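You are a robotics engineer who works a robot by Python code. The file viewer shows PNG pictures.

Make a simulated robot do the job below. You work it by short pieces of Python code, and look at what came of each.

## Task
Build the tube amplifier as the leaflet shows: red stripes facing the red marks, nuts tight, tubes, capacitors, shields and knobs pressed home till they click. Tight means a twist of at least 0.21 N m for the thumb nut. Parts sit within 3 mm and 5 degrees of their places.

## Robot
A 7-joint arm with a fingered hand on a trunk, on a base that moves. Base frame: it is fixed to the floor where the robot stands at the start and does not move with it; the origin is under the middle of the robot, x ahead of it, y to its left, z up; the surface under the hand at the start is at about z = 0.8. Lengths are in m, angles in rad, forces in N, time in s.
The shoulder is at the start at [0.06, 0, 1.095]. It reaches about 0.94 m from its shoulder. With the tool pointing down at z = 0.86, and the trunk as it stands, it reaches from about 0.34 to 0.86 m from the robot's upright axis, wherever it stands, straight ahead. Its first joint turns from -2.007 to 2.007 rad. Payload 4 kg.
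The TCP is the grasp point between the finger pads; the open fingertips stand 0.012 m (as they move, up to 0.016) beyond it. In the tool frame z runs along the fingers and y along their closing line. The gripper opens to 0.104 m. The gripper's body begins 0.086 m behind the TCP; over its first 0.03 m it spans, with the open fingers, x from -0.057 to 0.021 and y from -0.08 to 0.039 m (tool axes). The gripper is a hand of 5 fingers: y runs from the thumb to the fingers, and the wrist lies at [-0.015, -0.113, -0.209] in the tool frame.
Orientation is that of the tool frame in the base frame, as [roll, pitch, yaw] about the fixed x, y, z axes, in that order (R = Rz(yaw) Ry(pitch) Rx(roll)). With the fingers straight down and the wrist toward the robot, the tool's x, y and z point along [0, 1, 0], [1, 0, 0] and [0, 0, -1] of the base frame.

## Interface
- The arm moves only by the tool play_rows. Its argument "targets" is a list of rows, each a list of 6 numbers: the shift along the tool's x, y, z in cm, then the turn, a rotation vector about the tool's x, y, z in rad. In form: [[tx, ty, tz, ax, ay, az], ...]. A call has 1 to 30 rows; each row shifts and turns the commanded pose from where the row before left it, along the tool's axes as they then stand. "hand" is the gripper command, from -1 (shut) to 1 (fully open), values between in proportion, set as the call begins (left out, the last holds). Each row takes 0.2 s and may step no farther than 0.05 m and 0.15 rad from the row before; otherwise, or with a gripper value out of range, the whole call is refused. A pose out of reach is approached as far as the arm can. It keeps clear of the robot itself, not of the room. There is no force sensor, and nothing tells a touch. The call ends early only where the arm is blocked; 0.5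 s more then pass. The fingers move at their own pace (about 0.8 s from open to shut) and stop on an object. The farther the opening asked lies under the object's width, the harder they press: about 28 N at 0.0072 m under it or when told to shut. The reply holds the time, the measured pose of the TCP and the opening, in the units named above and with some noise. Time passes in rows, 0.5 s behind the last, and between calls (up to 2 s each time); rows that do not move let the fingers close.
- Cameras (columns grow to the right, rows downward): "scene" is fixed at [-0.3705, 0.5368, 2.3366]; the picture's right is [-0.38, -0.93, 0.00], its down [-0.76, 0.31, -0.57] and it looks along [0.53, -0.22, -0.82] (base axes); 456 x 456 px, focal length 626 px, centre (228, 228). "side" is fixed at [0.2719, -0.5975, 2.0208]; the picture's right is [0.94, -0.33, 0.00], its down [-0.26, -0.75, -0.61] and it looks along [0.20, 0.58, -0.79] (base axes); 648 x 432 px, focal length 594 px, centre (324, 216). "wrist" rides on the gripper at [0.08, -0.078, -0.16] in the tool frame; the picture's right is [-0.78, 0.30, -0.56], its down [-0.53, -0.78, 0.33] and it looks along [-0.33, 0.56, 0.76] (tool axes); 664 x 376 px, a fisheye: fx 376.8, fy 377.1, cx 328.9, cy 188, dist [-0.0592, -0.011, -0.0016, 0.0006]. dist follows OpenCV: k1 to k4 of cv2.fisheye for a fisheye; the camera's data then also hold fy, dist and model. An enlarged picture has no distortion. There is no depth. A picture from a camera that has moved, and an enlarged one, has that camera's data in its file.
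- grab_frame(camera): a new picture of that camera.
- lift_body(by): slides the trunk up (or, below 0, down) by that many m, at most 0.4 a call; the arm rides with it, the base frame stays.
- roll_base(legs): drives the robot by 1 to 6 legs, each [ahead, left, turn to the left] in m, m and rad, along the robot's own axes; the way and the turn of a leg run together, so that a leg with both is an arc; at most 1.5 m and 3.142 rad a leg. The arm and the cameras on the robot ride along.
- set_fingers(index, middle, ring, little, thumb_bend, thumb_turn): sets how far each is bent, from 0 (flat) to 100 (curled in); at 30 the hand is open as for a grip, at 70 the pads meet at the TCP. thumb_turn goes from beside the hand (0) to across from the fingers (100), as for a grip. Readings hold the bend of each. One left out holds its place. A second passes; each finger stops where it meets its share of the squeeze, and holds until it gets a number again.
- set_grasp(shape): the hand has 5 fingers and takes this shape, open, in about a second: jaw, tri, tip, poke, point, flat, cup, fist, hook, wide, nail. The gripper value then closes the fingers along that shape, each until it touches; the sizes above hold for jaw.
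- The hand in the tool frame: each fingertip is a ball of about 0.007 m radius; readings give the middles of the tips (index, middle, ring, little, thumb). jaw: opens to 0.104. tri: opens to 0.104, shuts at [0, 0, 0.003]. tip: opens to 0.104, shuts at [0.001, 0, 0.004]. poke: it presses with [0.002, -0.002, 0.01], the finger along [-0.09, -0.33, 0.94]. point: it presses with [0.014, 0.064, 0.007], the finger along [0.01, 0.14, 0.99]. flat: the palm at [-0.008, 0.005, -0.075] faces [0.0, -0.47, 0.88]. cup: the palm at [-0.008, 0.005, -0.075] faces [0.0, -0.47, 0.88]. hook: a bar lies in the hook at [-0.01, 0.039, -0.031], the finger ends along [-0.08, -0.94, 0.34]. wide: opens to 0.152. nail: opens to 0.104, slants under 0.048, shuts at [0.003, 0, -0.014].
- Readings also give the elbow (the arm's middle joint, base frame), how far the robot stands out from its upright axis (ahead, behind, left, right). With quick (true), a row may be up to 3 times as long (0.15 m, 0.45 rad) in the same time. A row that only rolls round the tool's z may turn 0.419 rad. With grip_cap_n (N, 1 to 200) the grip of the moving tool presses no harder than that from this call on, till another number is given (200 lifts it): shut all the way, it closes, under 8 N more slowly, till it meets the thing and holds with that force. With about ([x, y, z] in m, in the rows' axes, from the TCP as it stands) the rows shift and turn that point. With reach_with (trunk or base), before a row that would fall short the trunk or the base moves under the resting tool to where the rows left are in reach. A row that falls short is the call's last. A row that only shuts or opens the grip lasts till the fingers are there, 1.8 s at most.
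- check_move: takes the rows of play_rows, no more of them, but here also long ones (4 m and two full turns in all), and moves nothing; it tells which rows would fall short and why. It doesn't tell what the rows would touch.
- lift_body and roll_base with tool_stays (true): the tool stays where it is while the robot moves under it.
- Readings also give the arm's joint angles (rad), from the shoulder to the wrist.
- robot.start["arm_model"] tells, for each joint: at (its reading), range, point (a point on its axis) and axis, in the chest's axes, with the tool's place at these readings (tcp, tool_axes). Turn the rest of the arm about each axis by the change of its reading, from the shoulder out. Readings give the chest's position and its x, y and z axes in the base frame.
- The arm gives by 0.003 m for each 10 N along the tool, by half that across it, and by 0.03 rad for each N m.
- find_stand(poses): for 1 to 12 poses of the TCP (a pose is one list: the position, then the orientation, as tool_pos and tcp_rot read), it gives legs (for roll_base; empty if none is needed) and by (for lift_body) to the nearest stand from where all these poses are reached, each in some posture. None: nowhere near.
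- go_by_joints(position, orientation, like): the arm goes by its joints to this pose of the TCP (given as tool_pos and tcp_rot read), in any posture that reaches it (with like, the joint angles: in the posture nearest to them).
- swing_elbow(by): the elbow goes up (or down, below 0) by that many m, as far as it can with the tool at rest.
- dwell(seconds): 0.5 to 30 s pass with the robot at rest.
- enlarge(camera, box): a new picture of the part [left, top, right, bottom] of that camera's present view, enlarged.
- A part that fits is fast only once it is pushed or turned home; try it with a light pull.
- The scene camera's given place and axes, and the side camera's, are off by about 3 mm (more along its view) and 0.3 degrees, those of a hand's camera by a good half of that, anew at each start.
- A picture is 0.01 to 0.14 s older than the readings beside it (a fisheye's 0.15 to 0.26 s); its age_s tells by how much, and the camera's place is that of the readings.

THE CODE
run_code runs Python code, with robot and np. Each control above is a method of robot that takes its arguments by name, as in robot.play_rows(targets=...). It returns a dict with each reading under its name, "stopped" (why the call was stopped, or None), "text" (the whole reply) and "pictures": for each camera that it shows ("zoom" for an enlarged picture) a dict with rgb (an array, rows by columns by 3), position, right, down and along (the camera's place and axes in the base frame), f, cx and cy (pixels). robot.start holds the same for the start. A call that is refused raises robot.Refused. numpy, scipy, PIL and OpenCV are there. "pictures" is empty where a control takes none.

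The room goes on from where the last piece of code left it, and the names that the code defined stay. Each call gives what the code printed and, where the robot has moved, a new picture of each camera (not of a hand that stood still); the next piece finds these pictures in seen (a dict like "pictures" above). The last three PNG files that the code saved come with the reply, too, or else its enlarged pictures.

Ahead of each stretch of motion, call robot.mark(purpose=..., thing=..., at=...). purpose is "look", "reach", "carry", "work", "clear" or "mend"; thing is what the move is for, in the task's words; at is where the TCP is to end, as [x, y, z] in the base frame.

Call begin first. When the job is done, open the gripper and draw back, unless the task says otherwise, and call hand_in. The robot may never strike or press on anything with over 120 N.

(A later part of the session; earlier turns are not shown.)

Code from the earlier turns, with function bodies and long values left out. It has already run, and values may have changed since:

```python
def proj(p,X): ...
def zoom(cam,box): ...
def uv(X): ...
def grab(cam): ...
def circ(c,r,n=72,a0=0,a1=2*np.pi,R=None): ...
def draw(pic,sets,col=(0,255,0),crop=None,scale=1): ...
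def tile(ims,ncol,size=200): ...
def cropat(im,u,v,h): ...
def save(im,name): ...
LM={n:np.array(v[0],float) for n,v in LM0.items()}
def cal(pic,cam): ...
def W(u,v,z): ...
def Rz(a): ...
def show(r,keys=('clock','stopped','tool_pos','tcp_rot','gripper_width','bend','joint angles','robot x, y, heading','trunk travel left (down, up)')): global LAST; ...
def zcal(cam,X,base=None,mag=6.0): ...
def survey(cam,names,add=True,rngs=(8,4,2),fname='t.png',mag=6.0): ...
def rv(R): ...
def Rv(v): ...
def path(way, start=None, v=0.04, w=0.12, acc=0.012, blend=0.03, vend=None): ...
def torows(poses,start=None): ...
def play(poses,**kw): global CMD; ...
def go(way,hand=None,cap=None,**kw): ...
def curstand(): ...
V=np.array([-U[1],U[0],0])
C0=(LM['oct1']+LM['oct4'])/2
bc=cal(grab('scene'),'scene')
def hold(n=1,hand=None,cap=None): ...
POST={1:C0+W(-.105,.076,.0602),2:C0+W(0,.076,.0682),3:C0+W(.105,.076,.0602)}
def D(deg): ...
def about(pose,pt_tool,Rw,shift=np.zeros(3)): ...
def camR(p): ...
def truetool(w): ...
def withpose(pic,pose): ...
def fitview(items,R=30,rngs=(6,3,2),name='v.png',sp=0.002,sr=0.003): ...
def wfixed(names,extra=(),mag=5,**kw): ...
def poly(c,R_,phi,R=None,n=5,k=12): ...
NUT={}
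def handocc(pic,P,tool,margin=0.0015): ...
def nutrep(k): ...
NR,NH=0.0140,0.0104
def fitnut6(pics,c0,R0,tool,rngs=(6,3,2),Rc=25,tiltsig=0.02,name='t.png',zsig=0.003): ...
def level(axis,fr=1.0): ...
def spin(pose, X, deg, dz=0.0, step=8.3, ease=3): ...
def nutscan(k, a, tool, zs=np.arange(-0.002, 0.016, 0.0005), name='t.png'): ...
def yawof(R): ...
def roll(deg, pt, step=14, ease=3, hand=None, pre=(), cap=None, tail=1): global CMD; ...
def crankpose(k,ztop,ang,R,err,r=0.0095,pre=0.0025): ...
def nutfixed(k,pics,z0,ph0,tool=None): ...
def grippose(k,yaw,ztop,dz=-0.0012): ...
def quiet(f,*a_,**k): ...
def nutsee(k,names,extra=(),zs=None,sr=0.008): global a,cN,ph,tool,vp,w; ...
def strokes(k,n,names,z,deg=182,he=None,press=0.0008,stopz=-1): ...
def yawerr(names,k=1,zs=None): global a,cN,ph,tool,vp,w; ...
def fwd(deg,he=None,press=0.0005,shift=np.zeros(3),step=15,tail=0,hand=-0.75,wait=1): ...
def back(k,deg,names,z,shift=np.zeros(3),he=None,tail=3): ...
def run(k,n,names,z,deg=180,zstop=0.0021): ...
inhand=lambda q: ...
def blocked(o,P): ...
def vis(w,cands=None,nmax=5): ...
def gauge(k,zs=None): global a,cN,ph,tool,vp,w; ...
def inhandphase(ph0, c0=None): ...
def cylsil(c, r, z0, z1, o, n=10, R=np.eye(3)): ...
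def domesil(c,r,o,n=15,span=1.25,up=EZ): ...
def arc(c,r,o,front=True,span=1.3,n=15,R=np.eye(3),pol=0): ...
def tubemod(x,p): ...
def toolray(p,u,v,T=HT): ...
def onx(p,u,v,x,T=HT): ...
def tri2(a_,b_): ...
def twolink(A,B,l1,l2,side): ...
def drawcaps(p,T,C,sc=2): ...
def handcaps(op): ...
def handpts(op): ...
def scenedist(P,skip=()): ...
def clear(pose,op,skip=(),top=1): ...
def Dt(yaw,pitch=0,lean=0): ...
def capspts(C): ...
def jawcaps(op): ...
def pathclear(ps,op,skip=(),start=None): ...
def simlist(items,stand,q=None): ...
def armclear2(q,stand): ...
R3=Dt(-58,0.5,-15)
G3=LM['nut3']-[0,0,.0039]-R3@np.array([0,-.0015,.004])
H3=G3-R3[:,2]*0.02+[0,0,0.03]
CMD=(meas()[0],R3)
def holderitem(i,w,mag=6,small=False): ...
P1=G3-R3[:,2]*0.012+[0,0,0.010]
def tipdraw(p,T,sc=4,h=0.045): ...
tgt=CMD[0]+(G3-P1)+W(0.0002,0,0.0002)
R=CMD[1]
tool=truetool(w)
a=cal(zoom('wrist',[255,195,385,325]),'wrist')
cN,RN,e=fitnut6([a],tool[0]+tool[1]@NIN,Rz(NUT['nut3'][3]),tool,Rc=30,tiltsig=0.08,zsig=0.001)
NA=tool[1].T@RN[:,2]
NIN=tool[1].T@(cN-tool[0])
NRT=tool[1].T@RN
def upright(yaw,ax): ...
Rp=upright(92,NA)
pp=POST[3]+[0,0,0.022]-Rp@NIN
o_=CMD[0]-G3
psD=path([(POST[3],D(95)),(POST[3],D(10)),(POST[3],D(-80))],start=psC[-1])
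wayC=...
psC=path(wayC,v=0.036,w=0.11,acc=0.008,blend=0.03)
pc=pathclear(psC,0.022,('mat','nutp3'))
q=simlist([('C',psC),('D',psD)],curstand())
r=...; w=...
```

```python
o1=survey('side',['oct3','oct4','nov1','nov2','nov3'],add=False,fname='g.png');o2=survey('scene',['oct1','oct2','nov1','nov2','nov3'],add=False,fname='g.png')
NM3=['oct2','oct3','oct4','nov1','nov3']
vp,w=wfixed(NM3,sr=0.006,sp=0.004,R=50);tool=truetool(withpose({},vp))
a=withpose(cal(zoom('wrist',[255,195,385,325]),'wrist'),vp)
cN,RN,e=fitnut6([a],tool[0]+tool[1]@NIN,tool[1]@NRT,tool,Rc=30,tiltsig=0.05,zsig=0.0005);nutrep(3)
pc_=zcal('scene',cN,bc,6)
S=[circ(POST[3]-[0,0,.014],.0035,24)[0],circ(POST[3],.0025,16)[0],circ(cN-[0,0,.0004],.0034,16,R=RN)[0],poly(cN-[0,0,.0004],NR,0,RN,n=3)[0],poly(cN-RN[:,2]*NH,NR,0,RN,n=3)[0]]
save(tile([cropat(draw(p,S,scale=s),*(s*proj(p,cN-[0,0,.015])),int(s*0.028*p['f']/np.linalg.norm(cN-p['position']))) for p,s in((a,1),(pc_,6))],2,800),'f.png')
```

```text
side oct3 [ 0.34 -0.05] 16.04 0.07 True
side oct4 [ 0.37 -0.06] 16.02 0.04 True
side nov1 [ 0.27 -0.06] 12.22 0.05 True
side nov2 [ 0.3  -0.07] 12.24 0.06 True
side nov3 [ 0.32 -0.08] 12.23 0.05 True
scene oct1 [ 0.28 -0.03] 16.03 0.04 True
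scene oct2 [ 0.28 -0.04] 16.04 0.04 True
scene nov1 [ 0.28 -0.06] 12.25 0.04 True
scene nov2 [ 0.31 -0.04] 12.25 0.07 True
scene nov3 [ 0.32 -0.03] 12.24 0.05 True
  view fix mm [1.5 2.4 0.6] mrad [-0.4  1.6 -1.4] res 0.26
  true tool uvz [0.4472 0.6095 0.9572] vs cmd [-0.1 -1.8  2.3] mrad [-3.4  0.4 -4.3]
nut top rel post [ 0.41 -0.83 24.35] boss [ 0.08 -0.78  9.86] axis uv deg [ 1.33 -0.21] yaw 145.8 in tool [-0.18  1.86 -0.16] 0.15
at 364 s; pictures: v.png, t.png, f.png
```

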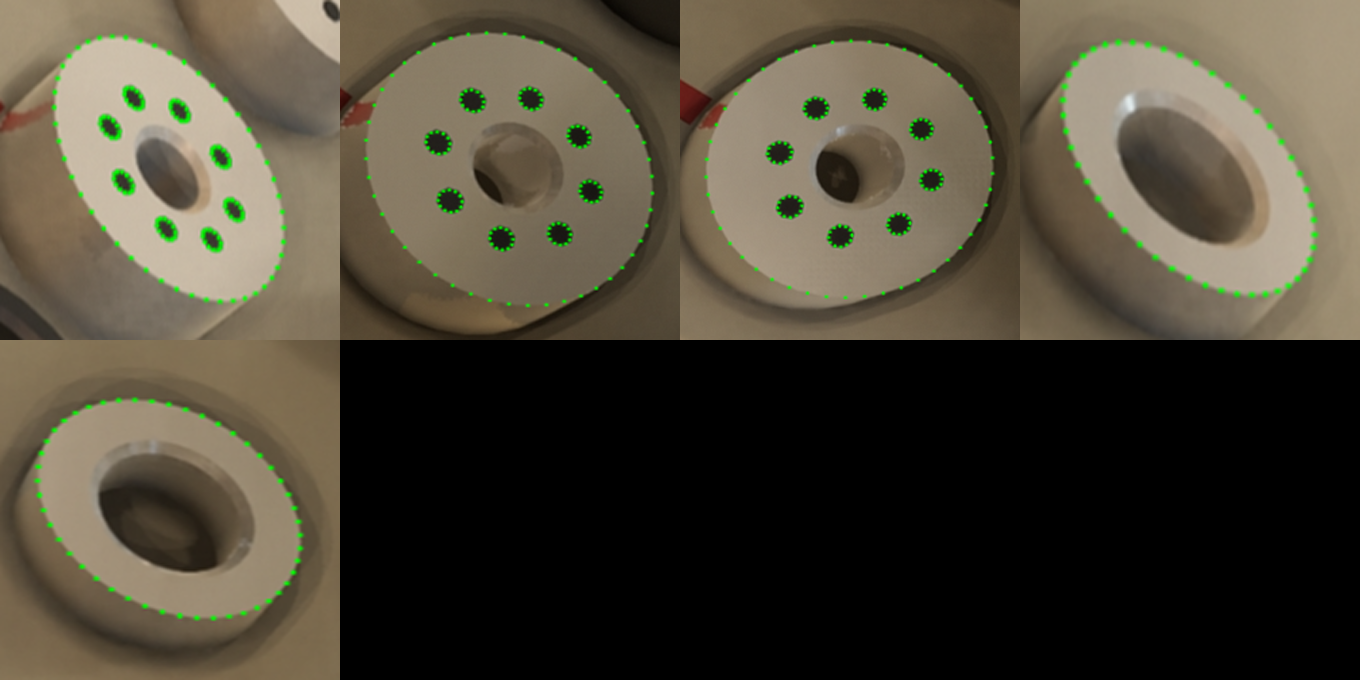

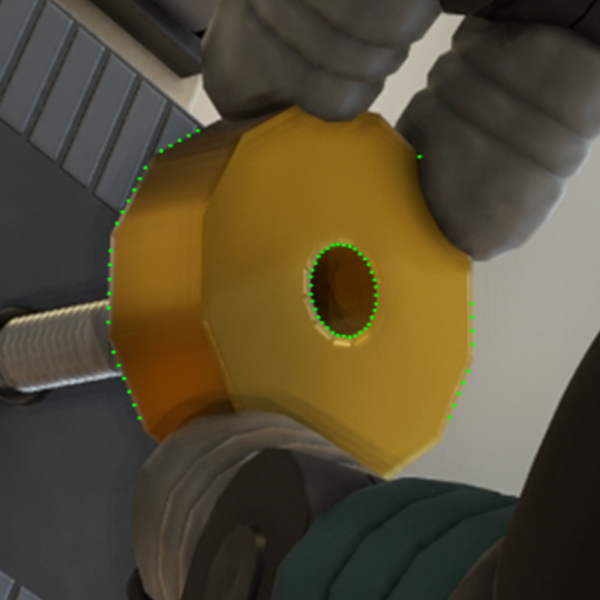

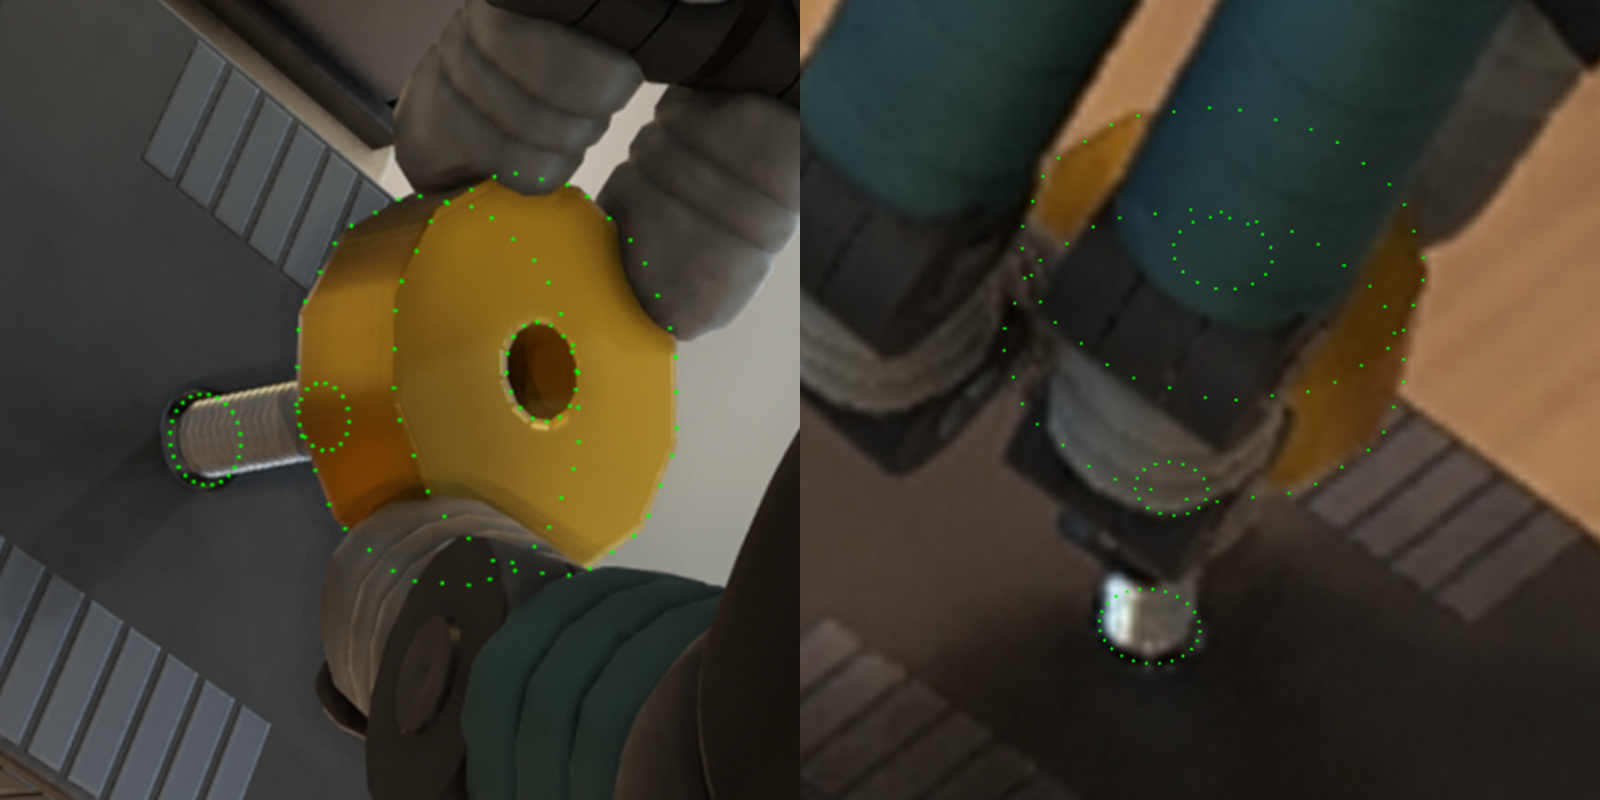

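```python
CH=['oct1','oct2','oct3','oct4','nov1','nov2','nov3','ring1','ring2','shaft1','shaft2','T1s','TPs','T2s']
def shiftchassis(d,th=0):
    global C0
    f=lambda X:C0+Rz(th)@(X-C0)+d
    for n in CH: LM[n]=f(LM[n])
    for k in POST: POST[k]=f(POST[k])
    C0=C0+d
dd=np.array([0.00031,-0.00005,0]);shiftchassis(dd);cN=cN+dd;tool=(tool[0]+dd,tool[1])
boss=cN-RN[:,2]*.0145;bt=tool[1].T@(boss-tool[0])
p1,R1=about(CMD,bt,level(RN[:,2],0.8),np.array([*(POST[3]-boss)[:2],0]))
ps=[((CMD[0]+p1)/2-[0,0,.002],CMD[1]@Rv(rv(CMD[1].T@R1)/2))]+[(p1-[0,0,z],R1) for z in(.0055,.0085,.0105,.0112,.0112,.0112,.0112)]
NIN=tool[1].T@(cN-tool[0]);NRT=tool[1].T@RN
r=play(ps)
vp,w=wfixed(NM3,sr=0.006,sp=0.004,R=50);tool=truetool(withpose({},vp))
a=withpose(cal(zoom('wrist',[255,195,385,325]),'wrist'),vp)
cN,RN,e=fitnut6([a],tool[0]+tool[1]@NIN,tool[1]@NRT,tool,Rc=30,tiltsig=0.05,zsig=0.0003);nutrep(3)
```

```text
clock: 366.3 | stopped: None | gripper_width: 0.02 | bend: [63.0, 62.0, 100.0, 100.0, 62.0, 100.0] | joint angles: [0.62, 0.916, -0.349, 0.89, 0.836, 1.829, -2.546]
  uvz [0.4479 0.609  0.947 ] err mm [-2.5 -1.9  3.3] mrad [-4.1 -0.5 -3.6] rows 8
  view fix mm [ 2.2  1.6 -0.1] mrad [-3.7  4.4  0.7] res 0.44
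  true tool uvz [0.4462 0.6121 0.9457] vs cmd [-0.8 -0.   1.9] mrad [-8.4  6.5 -2.3]
nut top rel post [-0.29  0.92 12.42] boss [-0.58  1.04 -2.07] axis uv deg [ 1.16 -0.5 ] yaw 144.8 in tool [0.46 1.4  0.08] 0.15
at 366 s; pictures: scene, wrist, side, v.png, t.png
```

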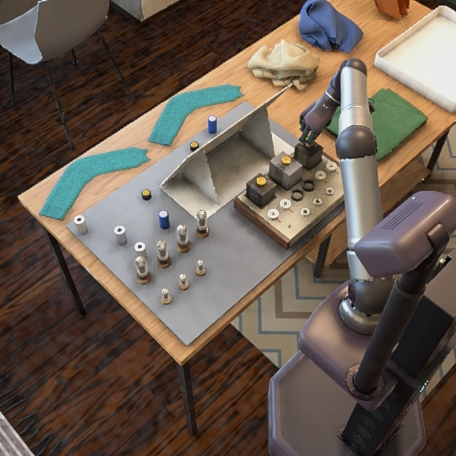

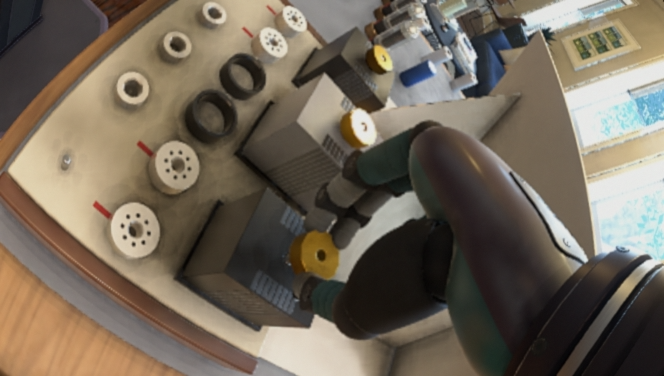

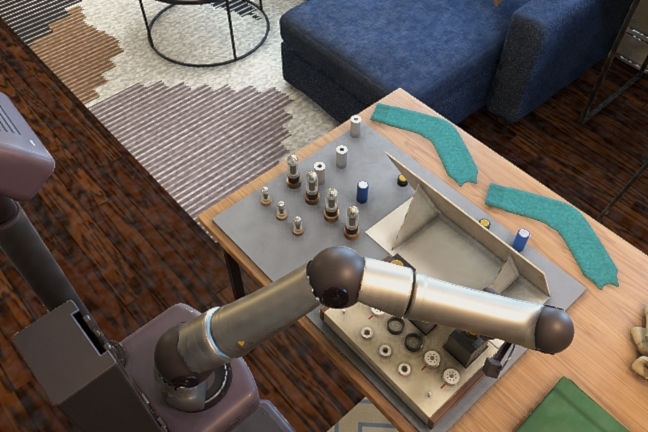

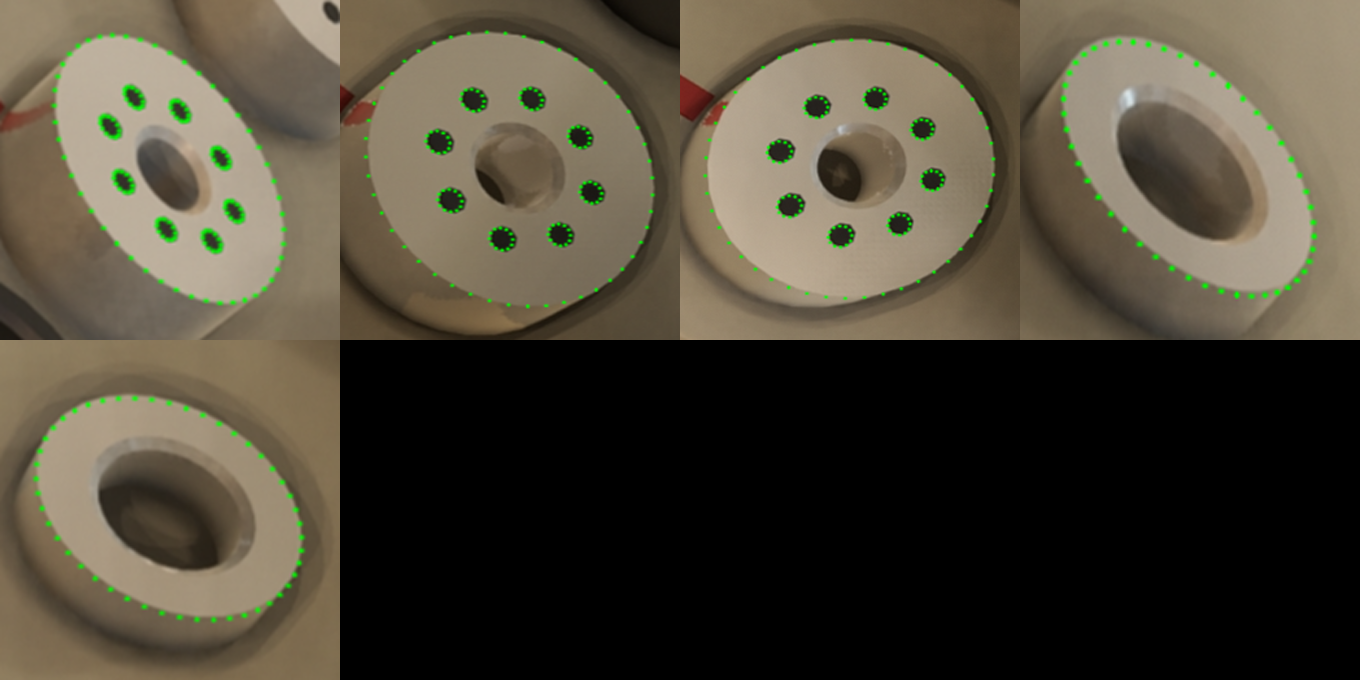

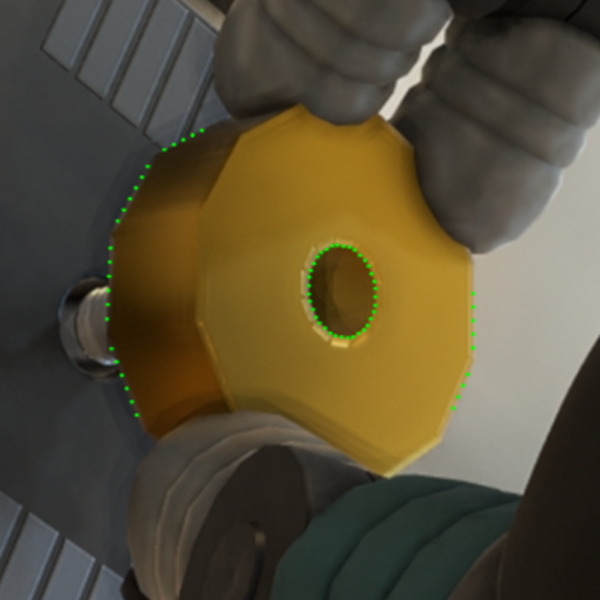

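```python
_fv=fitview
def fitview(items,R=30,rngs=(10,6,4,3,2),name='v.png',sp=0.002,sr=0.003): return _fv(items,R,rngs,name,sp,sr)
vp,w=wfixed(NM3,sr=0.006,sp=0.004,R=50);tool=truetool(withpose({},vp));a=withpose(a,vp)
cN,RN,e=fitnut6([a],tool[0]+tool[1]@NIN,tool[1]@NRT,tool,Rc=30,tiltsig=0.05,zsig=0.0003);nutrep(3)
hz=cN[2]-POST[3][2];lat=(POST[3]-(tool[0]+tool[1]@NIN))*[1,1,0];print(hz,uv(lat)*1000)
if np.linalg.norm(lat)<0.0016:
    R=CMD[1];p0=CMD[0]+0.7*lat;dz=hz-0.0047
    r=play([(p0-[0,0,z*dz],R) for z in(.25,.6,.88,1,1,1,1)]);print(r['fingertips'])
    z=nutsee(3,NM3,zs=np.arange(0.003,0.013,0.0005))
```

```text
view fix mm [0.7 0.9 0.4] mrad [-1.4 -1.8 -1.2] res 0.29
  true tool uvz [0.4467 0.6116 0.9466] vs cmd [-0.3 -0.5  2.8] mrad [-6.   0.2 -4.3]
nut top rel post [ 0.24  0.42 13.31] boss [-0.05  0.64 -1.18] axis uv deg [ 1.15 -0.89] yaw 144.7 in tool [0.46 1.4  0.08] 0.15
0.013313581257958007 [ 0.2338 -0.977  -0.    ]
clock: 367.9 | stopped: None | gripper_width: 0.0202 | bend: [62.0, 62.0, 100.0, 100.0, 62.0, 100.0] | joint angles: [0.621, 0.923, -0.347, 0.904, 0.833, 1.813, -2.56]
  uvz [0.4484 0.6086 0.9386] err mm [-2.1 -2.2  3.5] mrad [-4.1 -0.5 -3.6] rows 7
[[0.0076, 0.0181, 0.0036], [-0.009, 0.0185, 0.0046], [-0.0245, -0.0039, -0.065], [-0.0367, -0.0053, -0.0698], [0.0006, -0.0156, 0.0018]]
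nut rel post [0.01 0.   5.56] tilt [-0.  -0.1] phase 25.2 hand yaw 92.1 phase in hand -6.9 in tool [ 0.34  1.77 -0.5 ] res 0.19
at 368 s; pictures: scene, wrist, side, v.png, t.png
```

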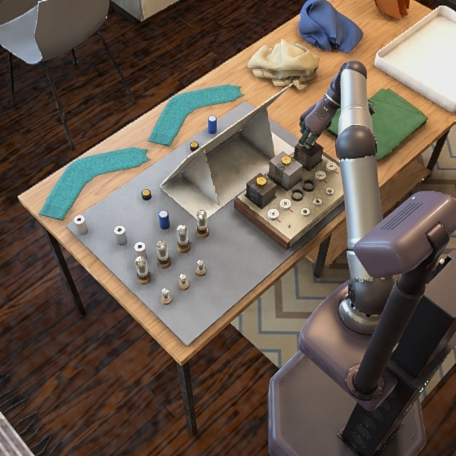

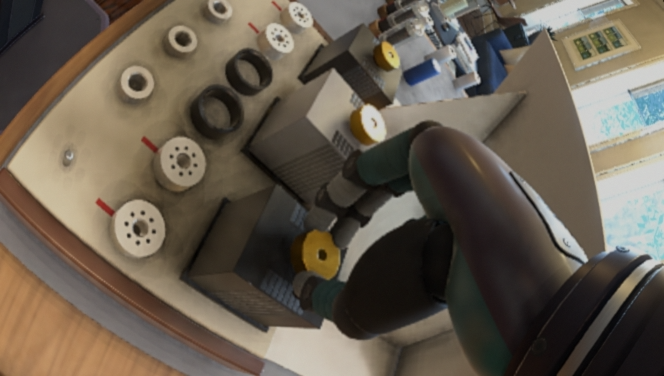

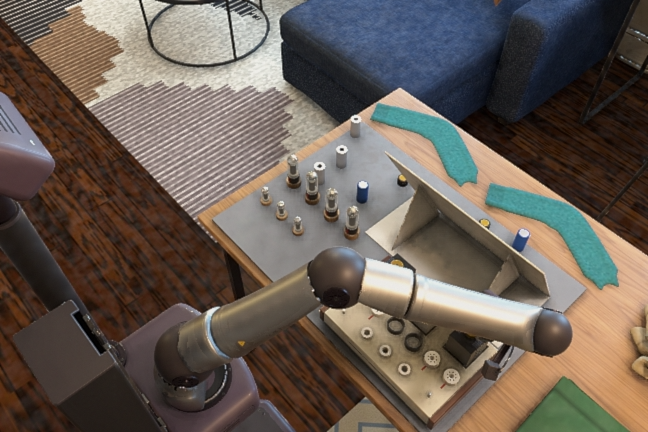

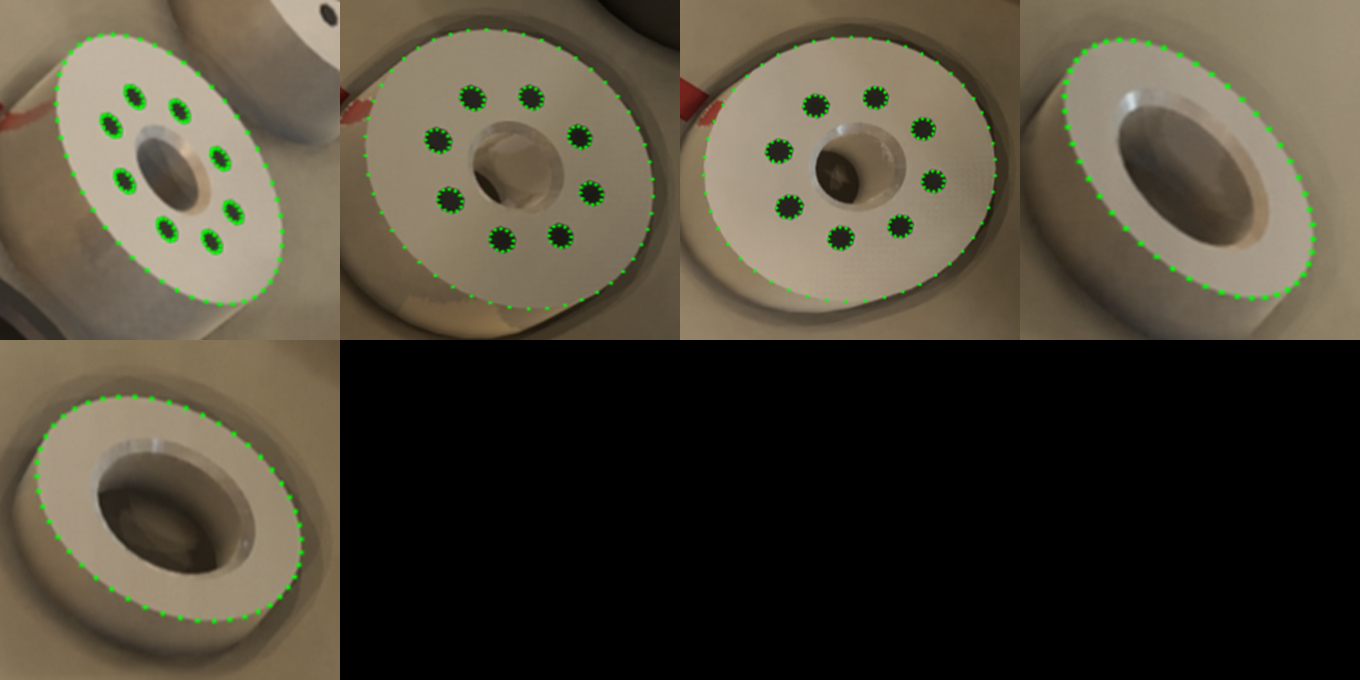

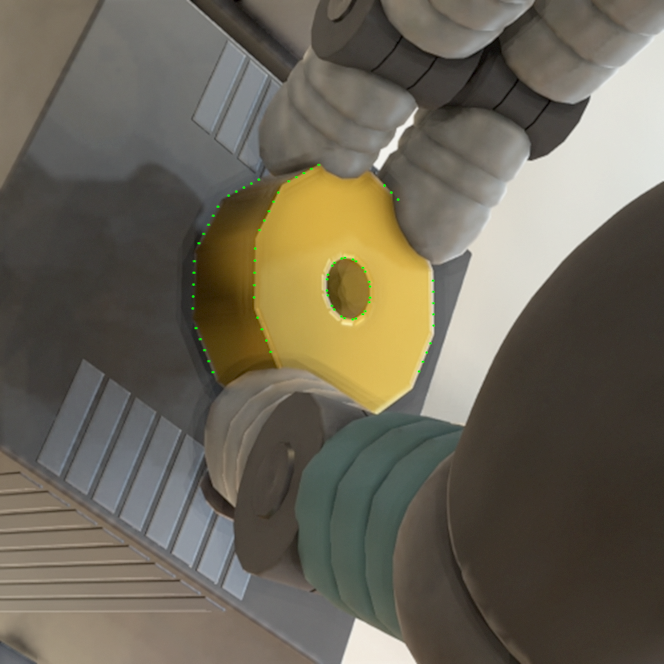

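```python
Xc=CMD[0]+CMD[1]@(tool[1].T@(cN-tool[0]))+(tool[0]-CMD[0])*[1,1,0]*0.0
ps=spin(CMD,Xc,-142,dz=-0.0004);n=len(ps);ps=[(p+V*0.0013*(i+1)/n,R) for i,(p,R) in enumerate(ps)]
print(pathclear(ps,0.021,('nutp3','T2s')));q=simlist([('f',ps)],curstand())
off=tool[0]-CMD[0];print(uv(off)*1000)
R98=D(98);g98=POST[3]+[0,0,0.0052-0.0026]-R98@np.array([-0.0002,0.0012,0])-off*[1,1,0]-[0,0,0.0016]
mid=(ps[-1][0]+g98)/2
pb_=path([(POST[3]+[0,0,.003],Dt(-35,0,-5)),(POST[3]+[0,0,.002],D(10)),(g98,R98)],start=ps[-1],w=0.14,acc=0.012);print(pathclear(pb_,0.044,('nutp3',),start=ps[-1]));simlist([('b',pb_),('f2',spin((g98,R98),POST[3],-178))],curstand(),q)
print(pathclear(spin((g98,R98),POST[3],-178),0.044,('nutp3','T2s'),start=(g98,R98)))
```

```text
[(40.6, 'TPs', 'index', 3)]
f rows 20 err 0.1 armclr 0.132 minJ6 0.43 maxdq 0.24 margin 0.19 [-0.43  0.86 -1.31  1.68  0.78  0.6  -0.2 ]
[-0.3094 -0.223   3.0837]
[(3.1, 'T2s', 'index', 0)]
b rows 22 err 0.1 armclr 0.086 minJ6 0.54 maxdq 0.20 margin 0.05 [ 0.56  1.01 -0.35  0.71  0.7   1.96 -2.44]
f2 rows 24 err 0.1 armclr 0.090 minJ6 0.53 maxdq 0.22 margin 0.05 [-0.43  1.   -1.42  1.6   0.74  0.83  0.43]
[(31.9, 'TPs', 'thumb', 23)]
at 368 s; pictures: none, as the robot has not moved
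```

```python
robot.mark(purpose='work',thing='thumb nut',at=[float(x) for x in g98-[0,0,.004]])
r=play(ps);print(r['fingertips']);af=zoom('wrist',[255,195,385,325]);save((255*(af['rgb']/255.)**0.7).astype(np.uint8),'f.png')
g98=g98-[0,0,.0004]
pb_=path([(POST[3]+[0,0,.003],Dt(-35,0,-5)),(POST[3]+[0,0,.0015],D(10)),(g98,R98)],w=0.14,acc=0.012)
r=play([CMD]+pb_+[pb_[-1]]*3,hand=-0.15)
z0=z;z=nutsee(3,NM3,zs=np.arange(0.0035,0.0065,0.0004));print('advance',(z0-z)*1000)
```

```text
clock: 372.5 | stopped: None | gripper_width: 0.0201 | bend: [63.0, 63.0, 100.0, 100.0, 62.0, 100.0] | joint angles: [-0.384, 0.848, -1.285, 1.667, 0.799, 0.595, -0.232]
  uvz [0.4455 0.6094 0.9384] err mm [-0.8 -1.6  3.7] mrad [-2.6 -5.3 -0.4] rows 20
[[0.0087, 0.0159, 0.0024], [-0.0086, 0.0171, 0.0043], [-0.0245, -0.0039, -0.065], [-0.0367, -0.0053, -0.0698], [-0.0001, -0.0173, 0.0031]]
clock: 378.7 | stopped: None | gripper_width: 0.0442 | bend: [53.0, 53.0, 95.0, 96.0, 52.0, 100.0] | joint angles: [0.586, 1.04, -0.351, 0.681, 0.709, 1.977, -2.45]
  uvz [0.4468 0.6088 0.935 ] err mm [-1.9 -0.9  1.3] mrad [-2.7 -0.4 -4.3] rows 26
nut rel post [-0.   -0.04  5.18] tilt [-0.1  0. ] phase 5.7 hand yaw 97.8 phase in hand -2.1 in tool [-0.66  1.11 -3.82] res 0.11
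advance 0.3783252770621637
at 379 s; pictures: scene, wrist, side, f.png, v.png, t.png
```

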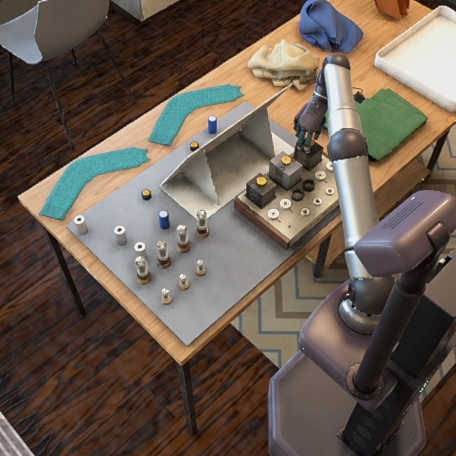

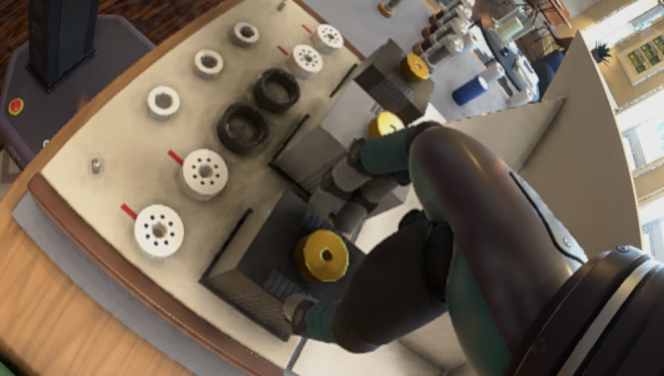

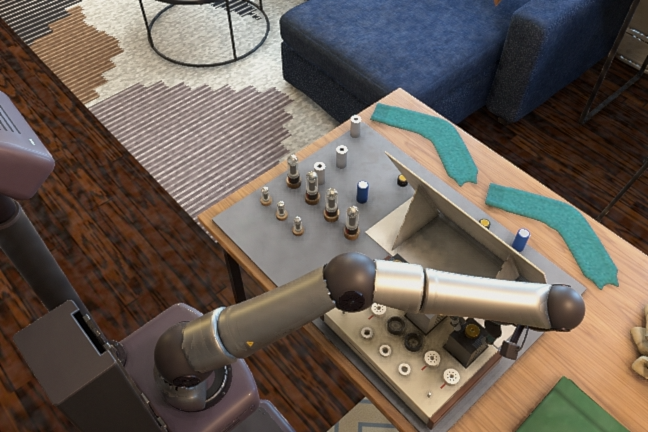

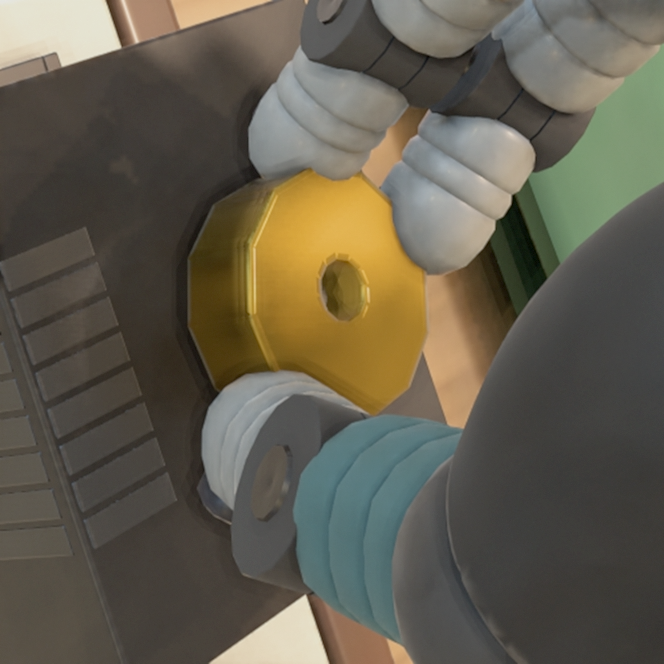

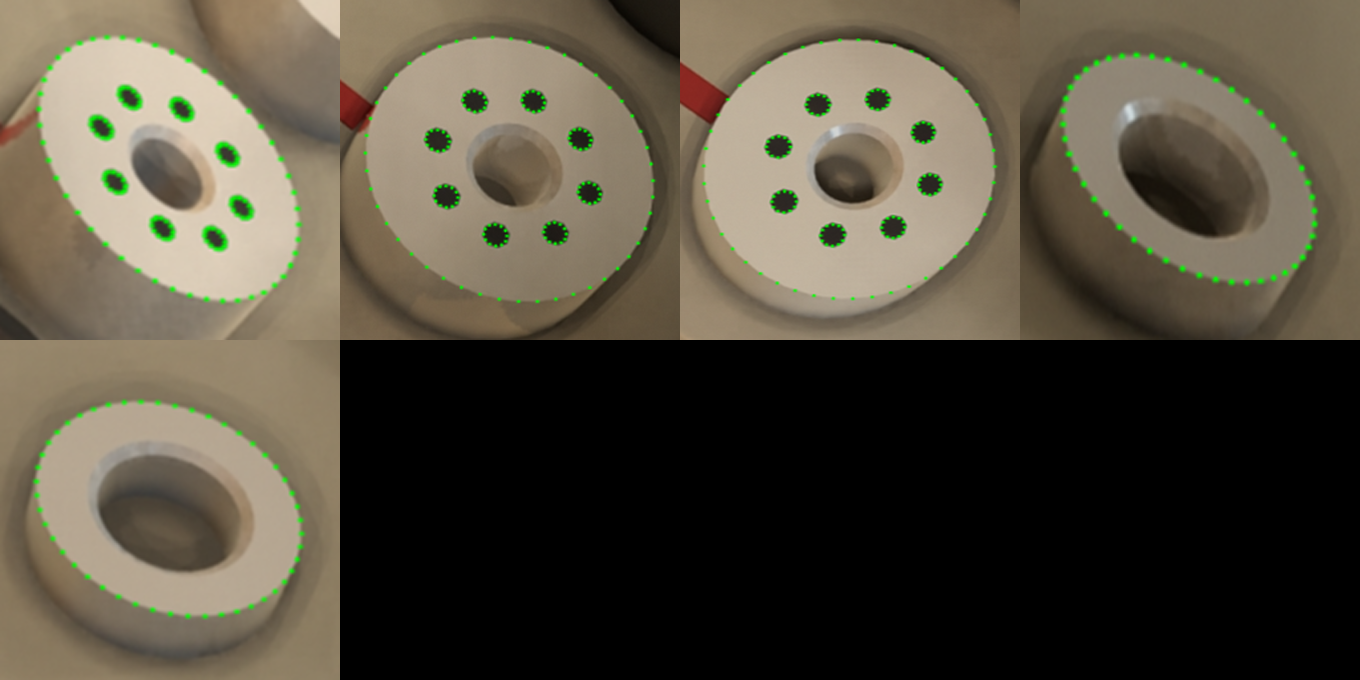

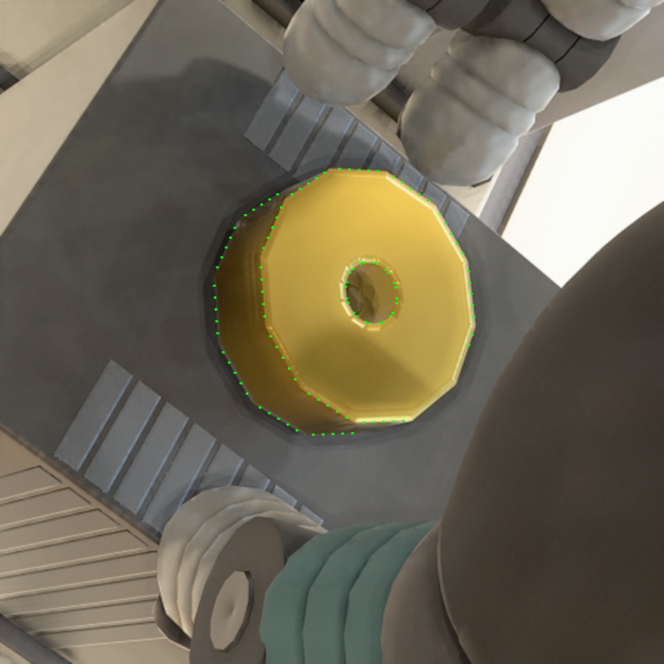

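```python
z,st=run(3,7,NM3,z,deg=180,zstop=0.00195);print(z,st)
```

```text
fwd 383.2 None 0.0181 [  9.   15.2  -8.2  17.9   0.3 -17.2] twist -0.1 err [-2.4 -2.4  1.3] [-5.1 -6.4 -5.9] [-0.396, 1.033, -1.435, 1.567, 0.773, 0.859, 0.447]
nut rel post [ 0.07 -0.02  4.89] tilt [-0.1 -0. ] phase 9.3 hand yaw 98.1 phase in hand 1.2 in tool [-1.07  1.74 -2.9 ] res 0.12
   advance 0.30 [0.593, 1.037, -0.332, 0.681, 0.695, 1.976, -2.454] None
0.004889020511017916 open
at 387 s; pictures: scene, wrist, side, f.png, v.png, t.png
```

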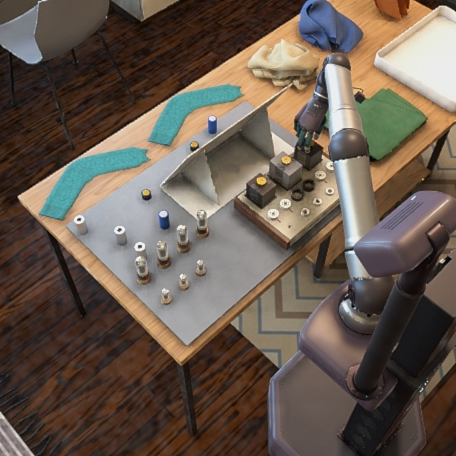

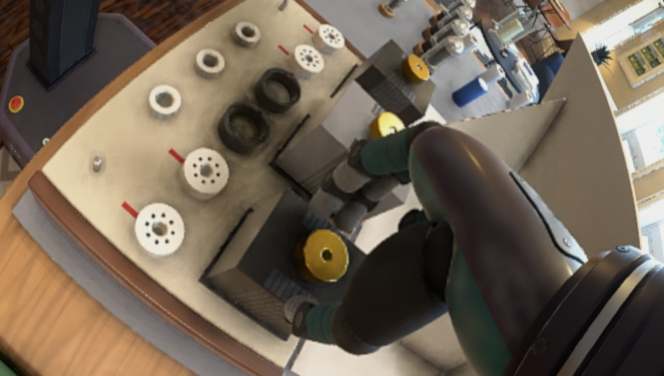

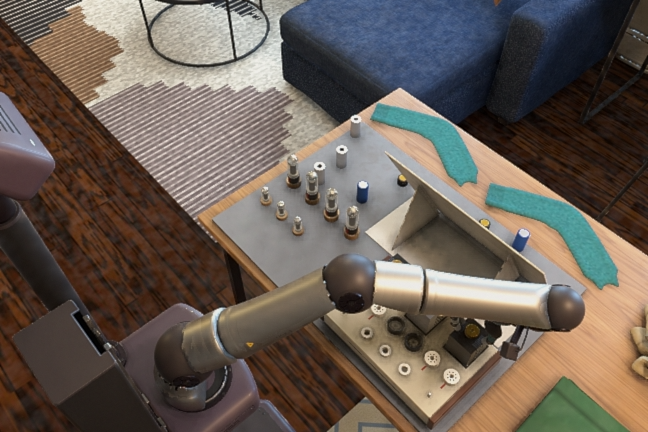

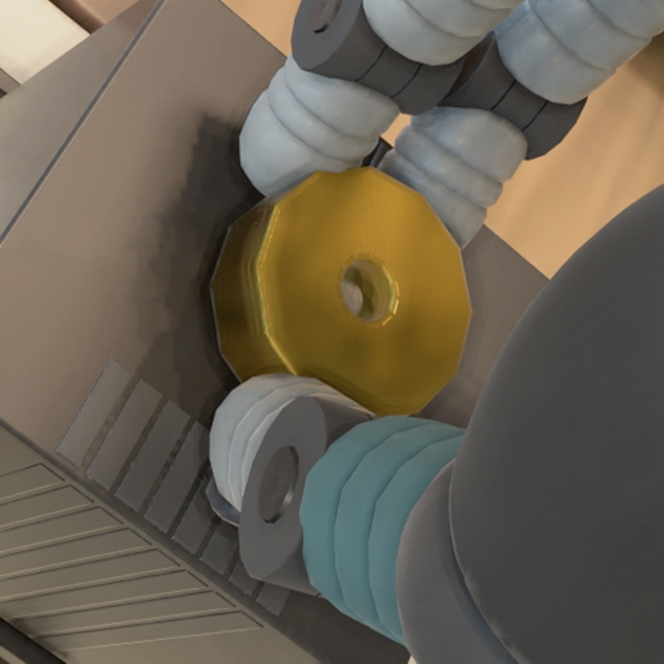

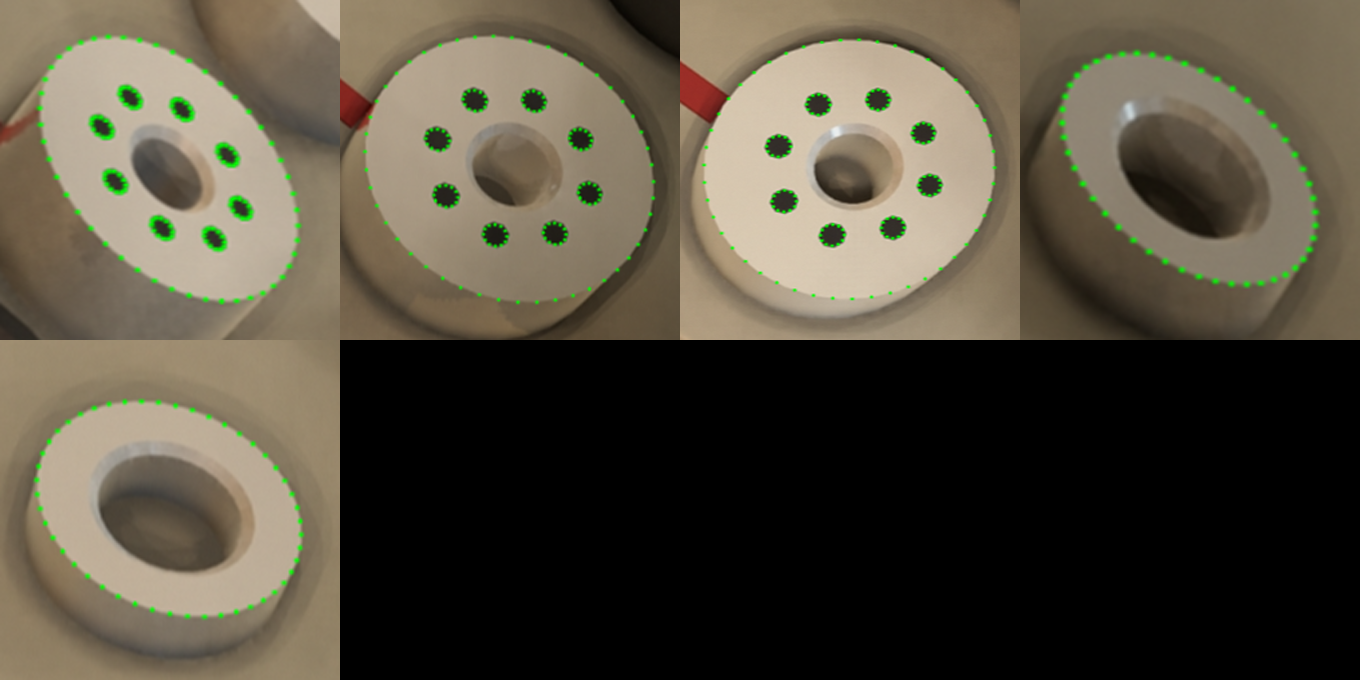

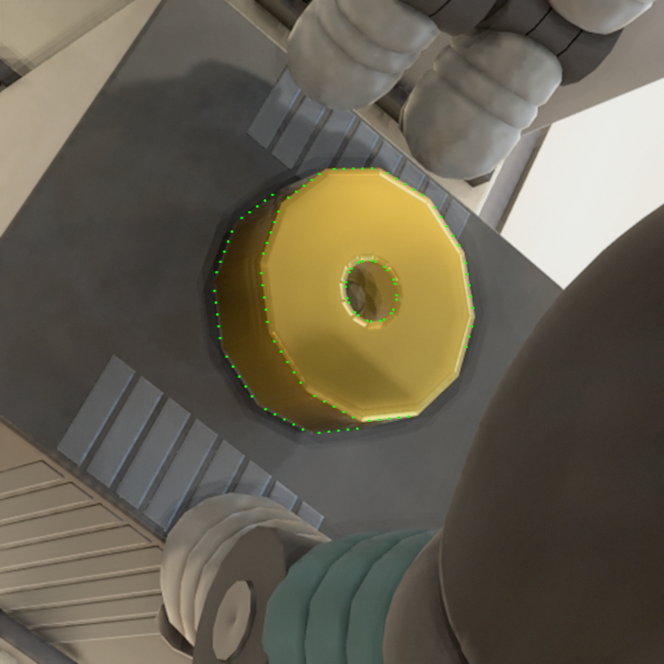

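```python
def run(k,n,names,z,deg=180,zstop=0.0021):
    for i in range(n):
        o=(tool[1].T@(cN-tool[0]));sh=tool[1]@np.array([o[0]+0.0002,o[1]-0.0012,0])*0.5
        tq,r=fwd(deg,shift=sh,press=float(np.clip(0.0005+0.4*(o[2]+0.0028),0,0.001)))
        if r['stopped'] or tq<-3.5: return z,'gripped'
        z2=back(k,deg,names,z);dz=z-z2;z=z2
        if LAST['stopped'] or dz<0.00025*deg/180 or z<zstop: return z,'open'
    return z,'more'
z,st=run(3,6,NM3,z,deg=180,zstop=0.002);print(z,st)
```

```text
fwd 391.7 None 0.0182 [ 10.3  14.9  -8.5  18.1  -1.3 -17.9] twist -2.2 err [-2.2 -3.1  1.4] [-4.6 -7.3 -1.9] [-0.394, 1.019, -1.422, 1.567, 0.756, 0.85, 0.456]
nut rel post [ 0.02 -0.05  4.18] tilt [-0.  0.] phase 12.1 hand yaw 97.8 phase in hand 4.3 in tool [-0.37  0.77 -2.42] res 0.12
   advance 0.71 [0.607, 1.031, -0.288, 0.684, 0.665, 1.963, -2.438] None
fwd 400.1 None 0.0199 [  9.2  16.   -8.4  17.7  -1.1 -17.1] twist -1.5 err [-3.8 -3.4  1.3] [ -5.7 -11.3  -4.9] [-0.393, 1.009, -1.407, 1.574, 0.74, 0.833, 0.466]
nut rel post [ 0.05 -0.05  3.77] tilt [-0.  0.] phase 13.9 hand yaw 98.1 phase in hand 5.9 in tool [ 0.07  1.22 -3.18] res 0.15
   advance 0.42 [0.606, 1.038, -0.291, 0.674, 0.667, 1.97, -2.44] None
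fwd 408.8 None 0.0183 [  9.6  15.8  -8.6  16.4  -0.3 -18. ] twist -0.8 err [-3.5 -2.7  1.4] [-4.2 -5.9 -7.9] [-0.386, 0.991, -1.384, 1.567, 0.7, 0.827, 0.492]
nut rel post [ 0.06 -0.03  3.34] tilt [-0.1  0. ] phase 12.9 hand yaw 97.9 phase in hand 5.0 in tool [-0.21  1.34 -2.73] res 0.13
   advance 0.43 [0.623, 1.033, -0.234, 0.674, 0.62, 1.958, -2.421] None
fwd 417.6 None 0.0187 [ 10.5  15.4  -9.3  17.9  -0.1 -16.7] twist -0.7 err [-3.2 -2.5  2.3] [-3.6 -9.  -4.9] [-0.384, 0.983, -1.374, 1.571, 0.693, 0.817, 0.494]
nut rel post [ 0.04 -0.01  2.83] tilt [-0.1  0. ] phase 12.9 hand yaw 97.8 phase in hand 5.1 in tool [-0.65  1.53 -3.29] res 0.12
   advance 0.51 [0.632, 1.03, -0.211, 0.681, 0.602, 1.951, -2.416] None
fwd 426.2 None 0.0191 [  8.8  15.6  -8.   17.9  -0.9 -16.4] twist -1.3 err [-3.  -2.9  0.4] [-7.1 -2.9  2.1] [-0.382, 0.969, -1.354, 1.573, 0.66, 0.805, 0.511]
nut rel post [ 0.09 -0.05  2.39] tilt [-0.1  0. ] phase 13.8 hand yaw 97.8 phase in hand 5.9 in tool [-0.29  0.66 -2.51] res 0.13
   advance 0.44 [0.648, 1.026, -0.168, 0.684, 0.574, 1.943, -2.407] None
fwd 434.7 None 0.0198 [  8.6  17.   -9.9  17.8  -1.9 -15.9] twist -1.2 err [-4.2 -1.2  2.4] [-4.  -2.3  0.1] [-0.375, 0.955, -1.335, 1.569, 0.635, 0.801, 0.529]
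nut rel post [ 0.01 -0.04  1.58] tilt [-0.  0.] phase 12.7 hand yaw 98.1 phase in hand 4.6 in tool [-0.28  1.27 -2.26] res 0.13
   advance 0.80 [0.661, 1.028, -0.122, 0.677, 0.541, 1.939, -2.398] None
0.0015846239753888325 open
at 439 s; pictures: scene, wrist, side, f.png, v.png, t.png
```

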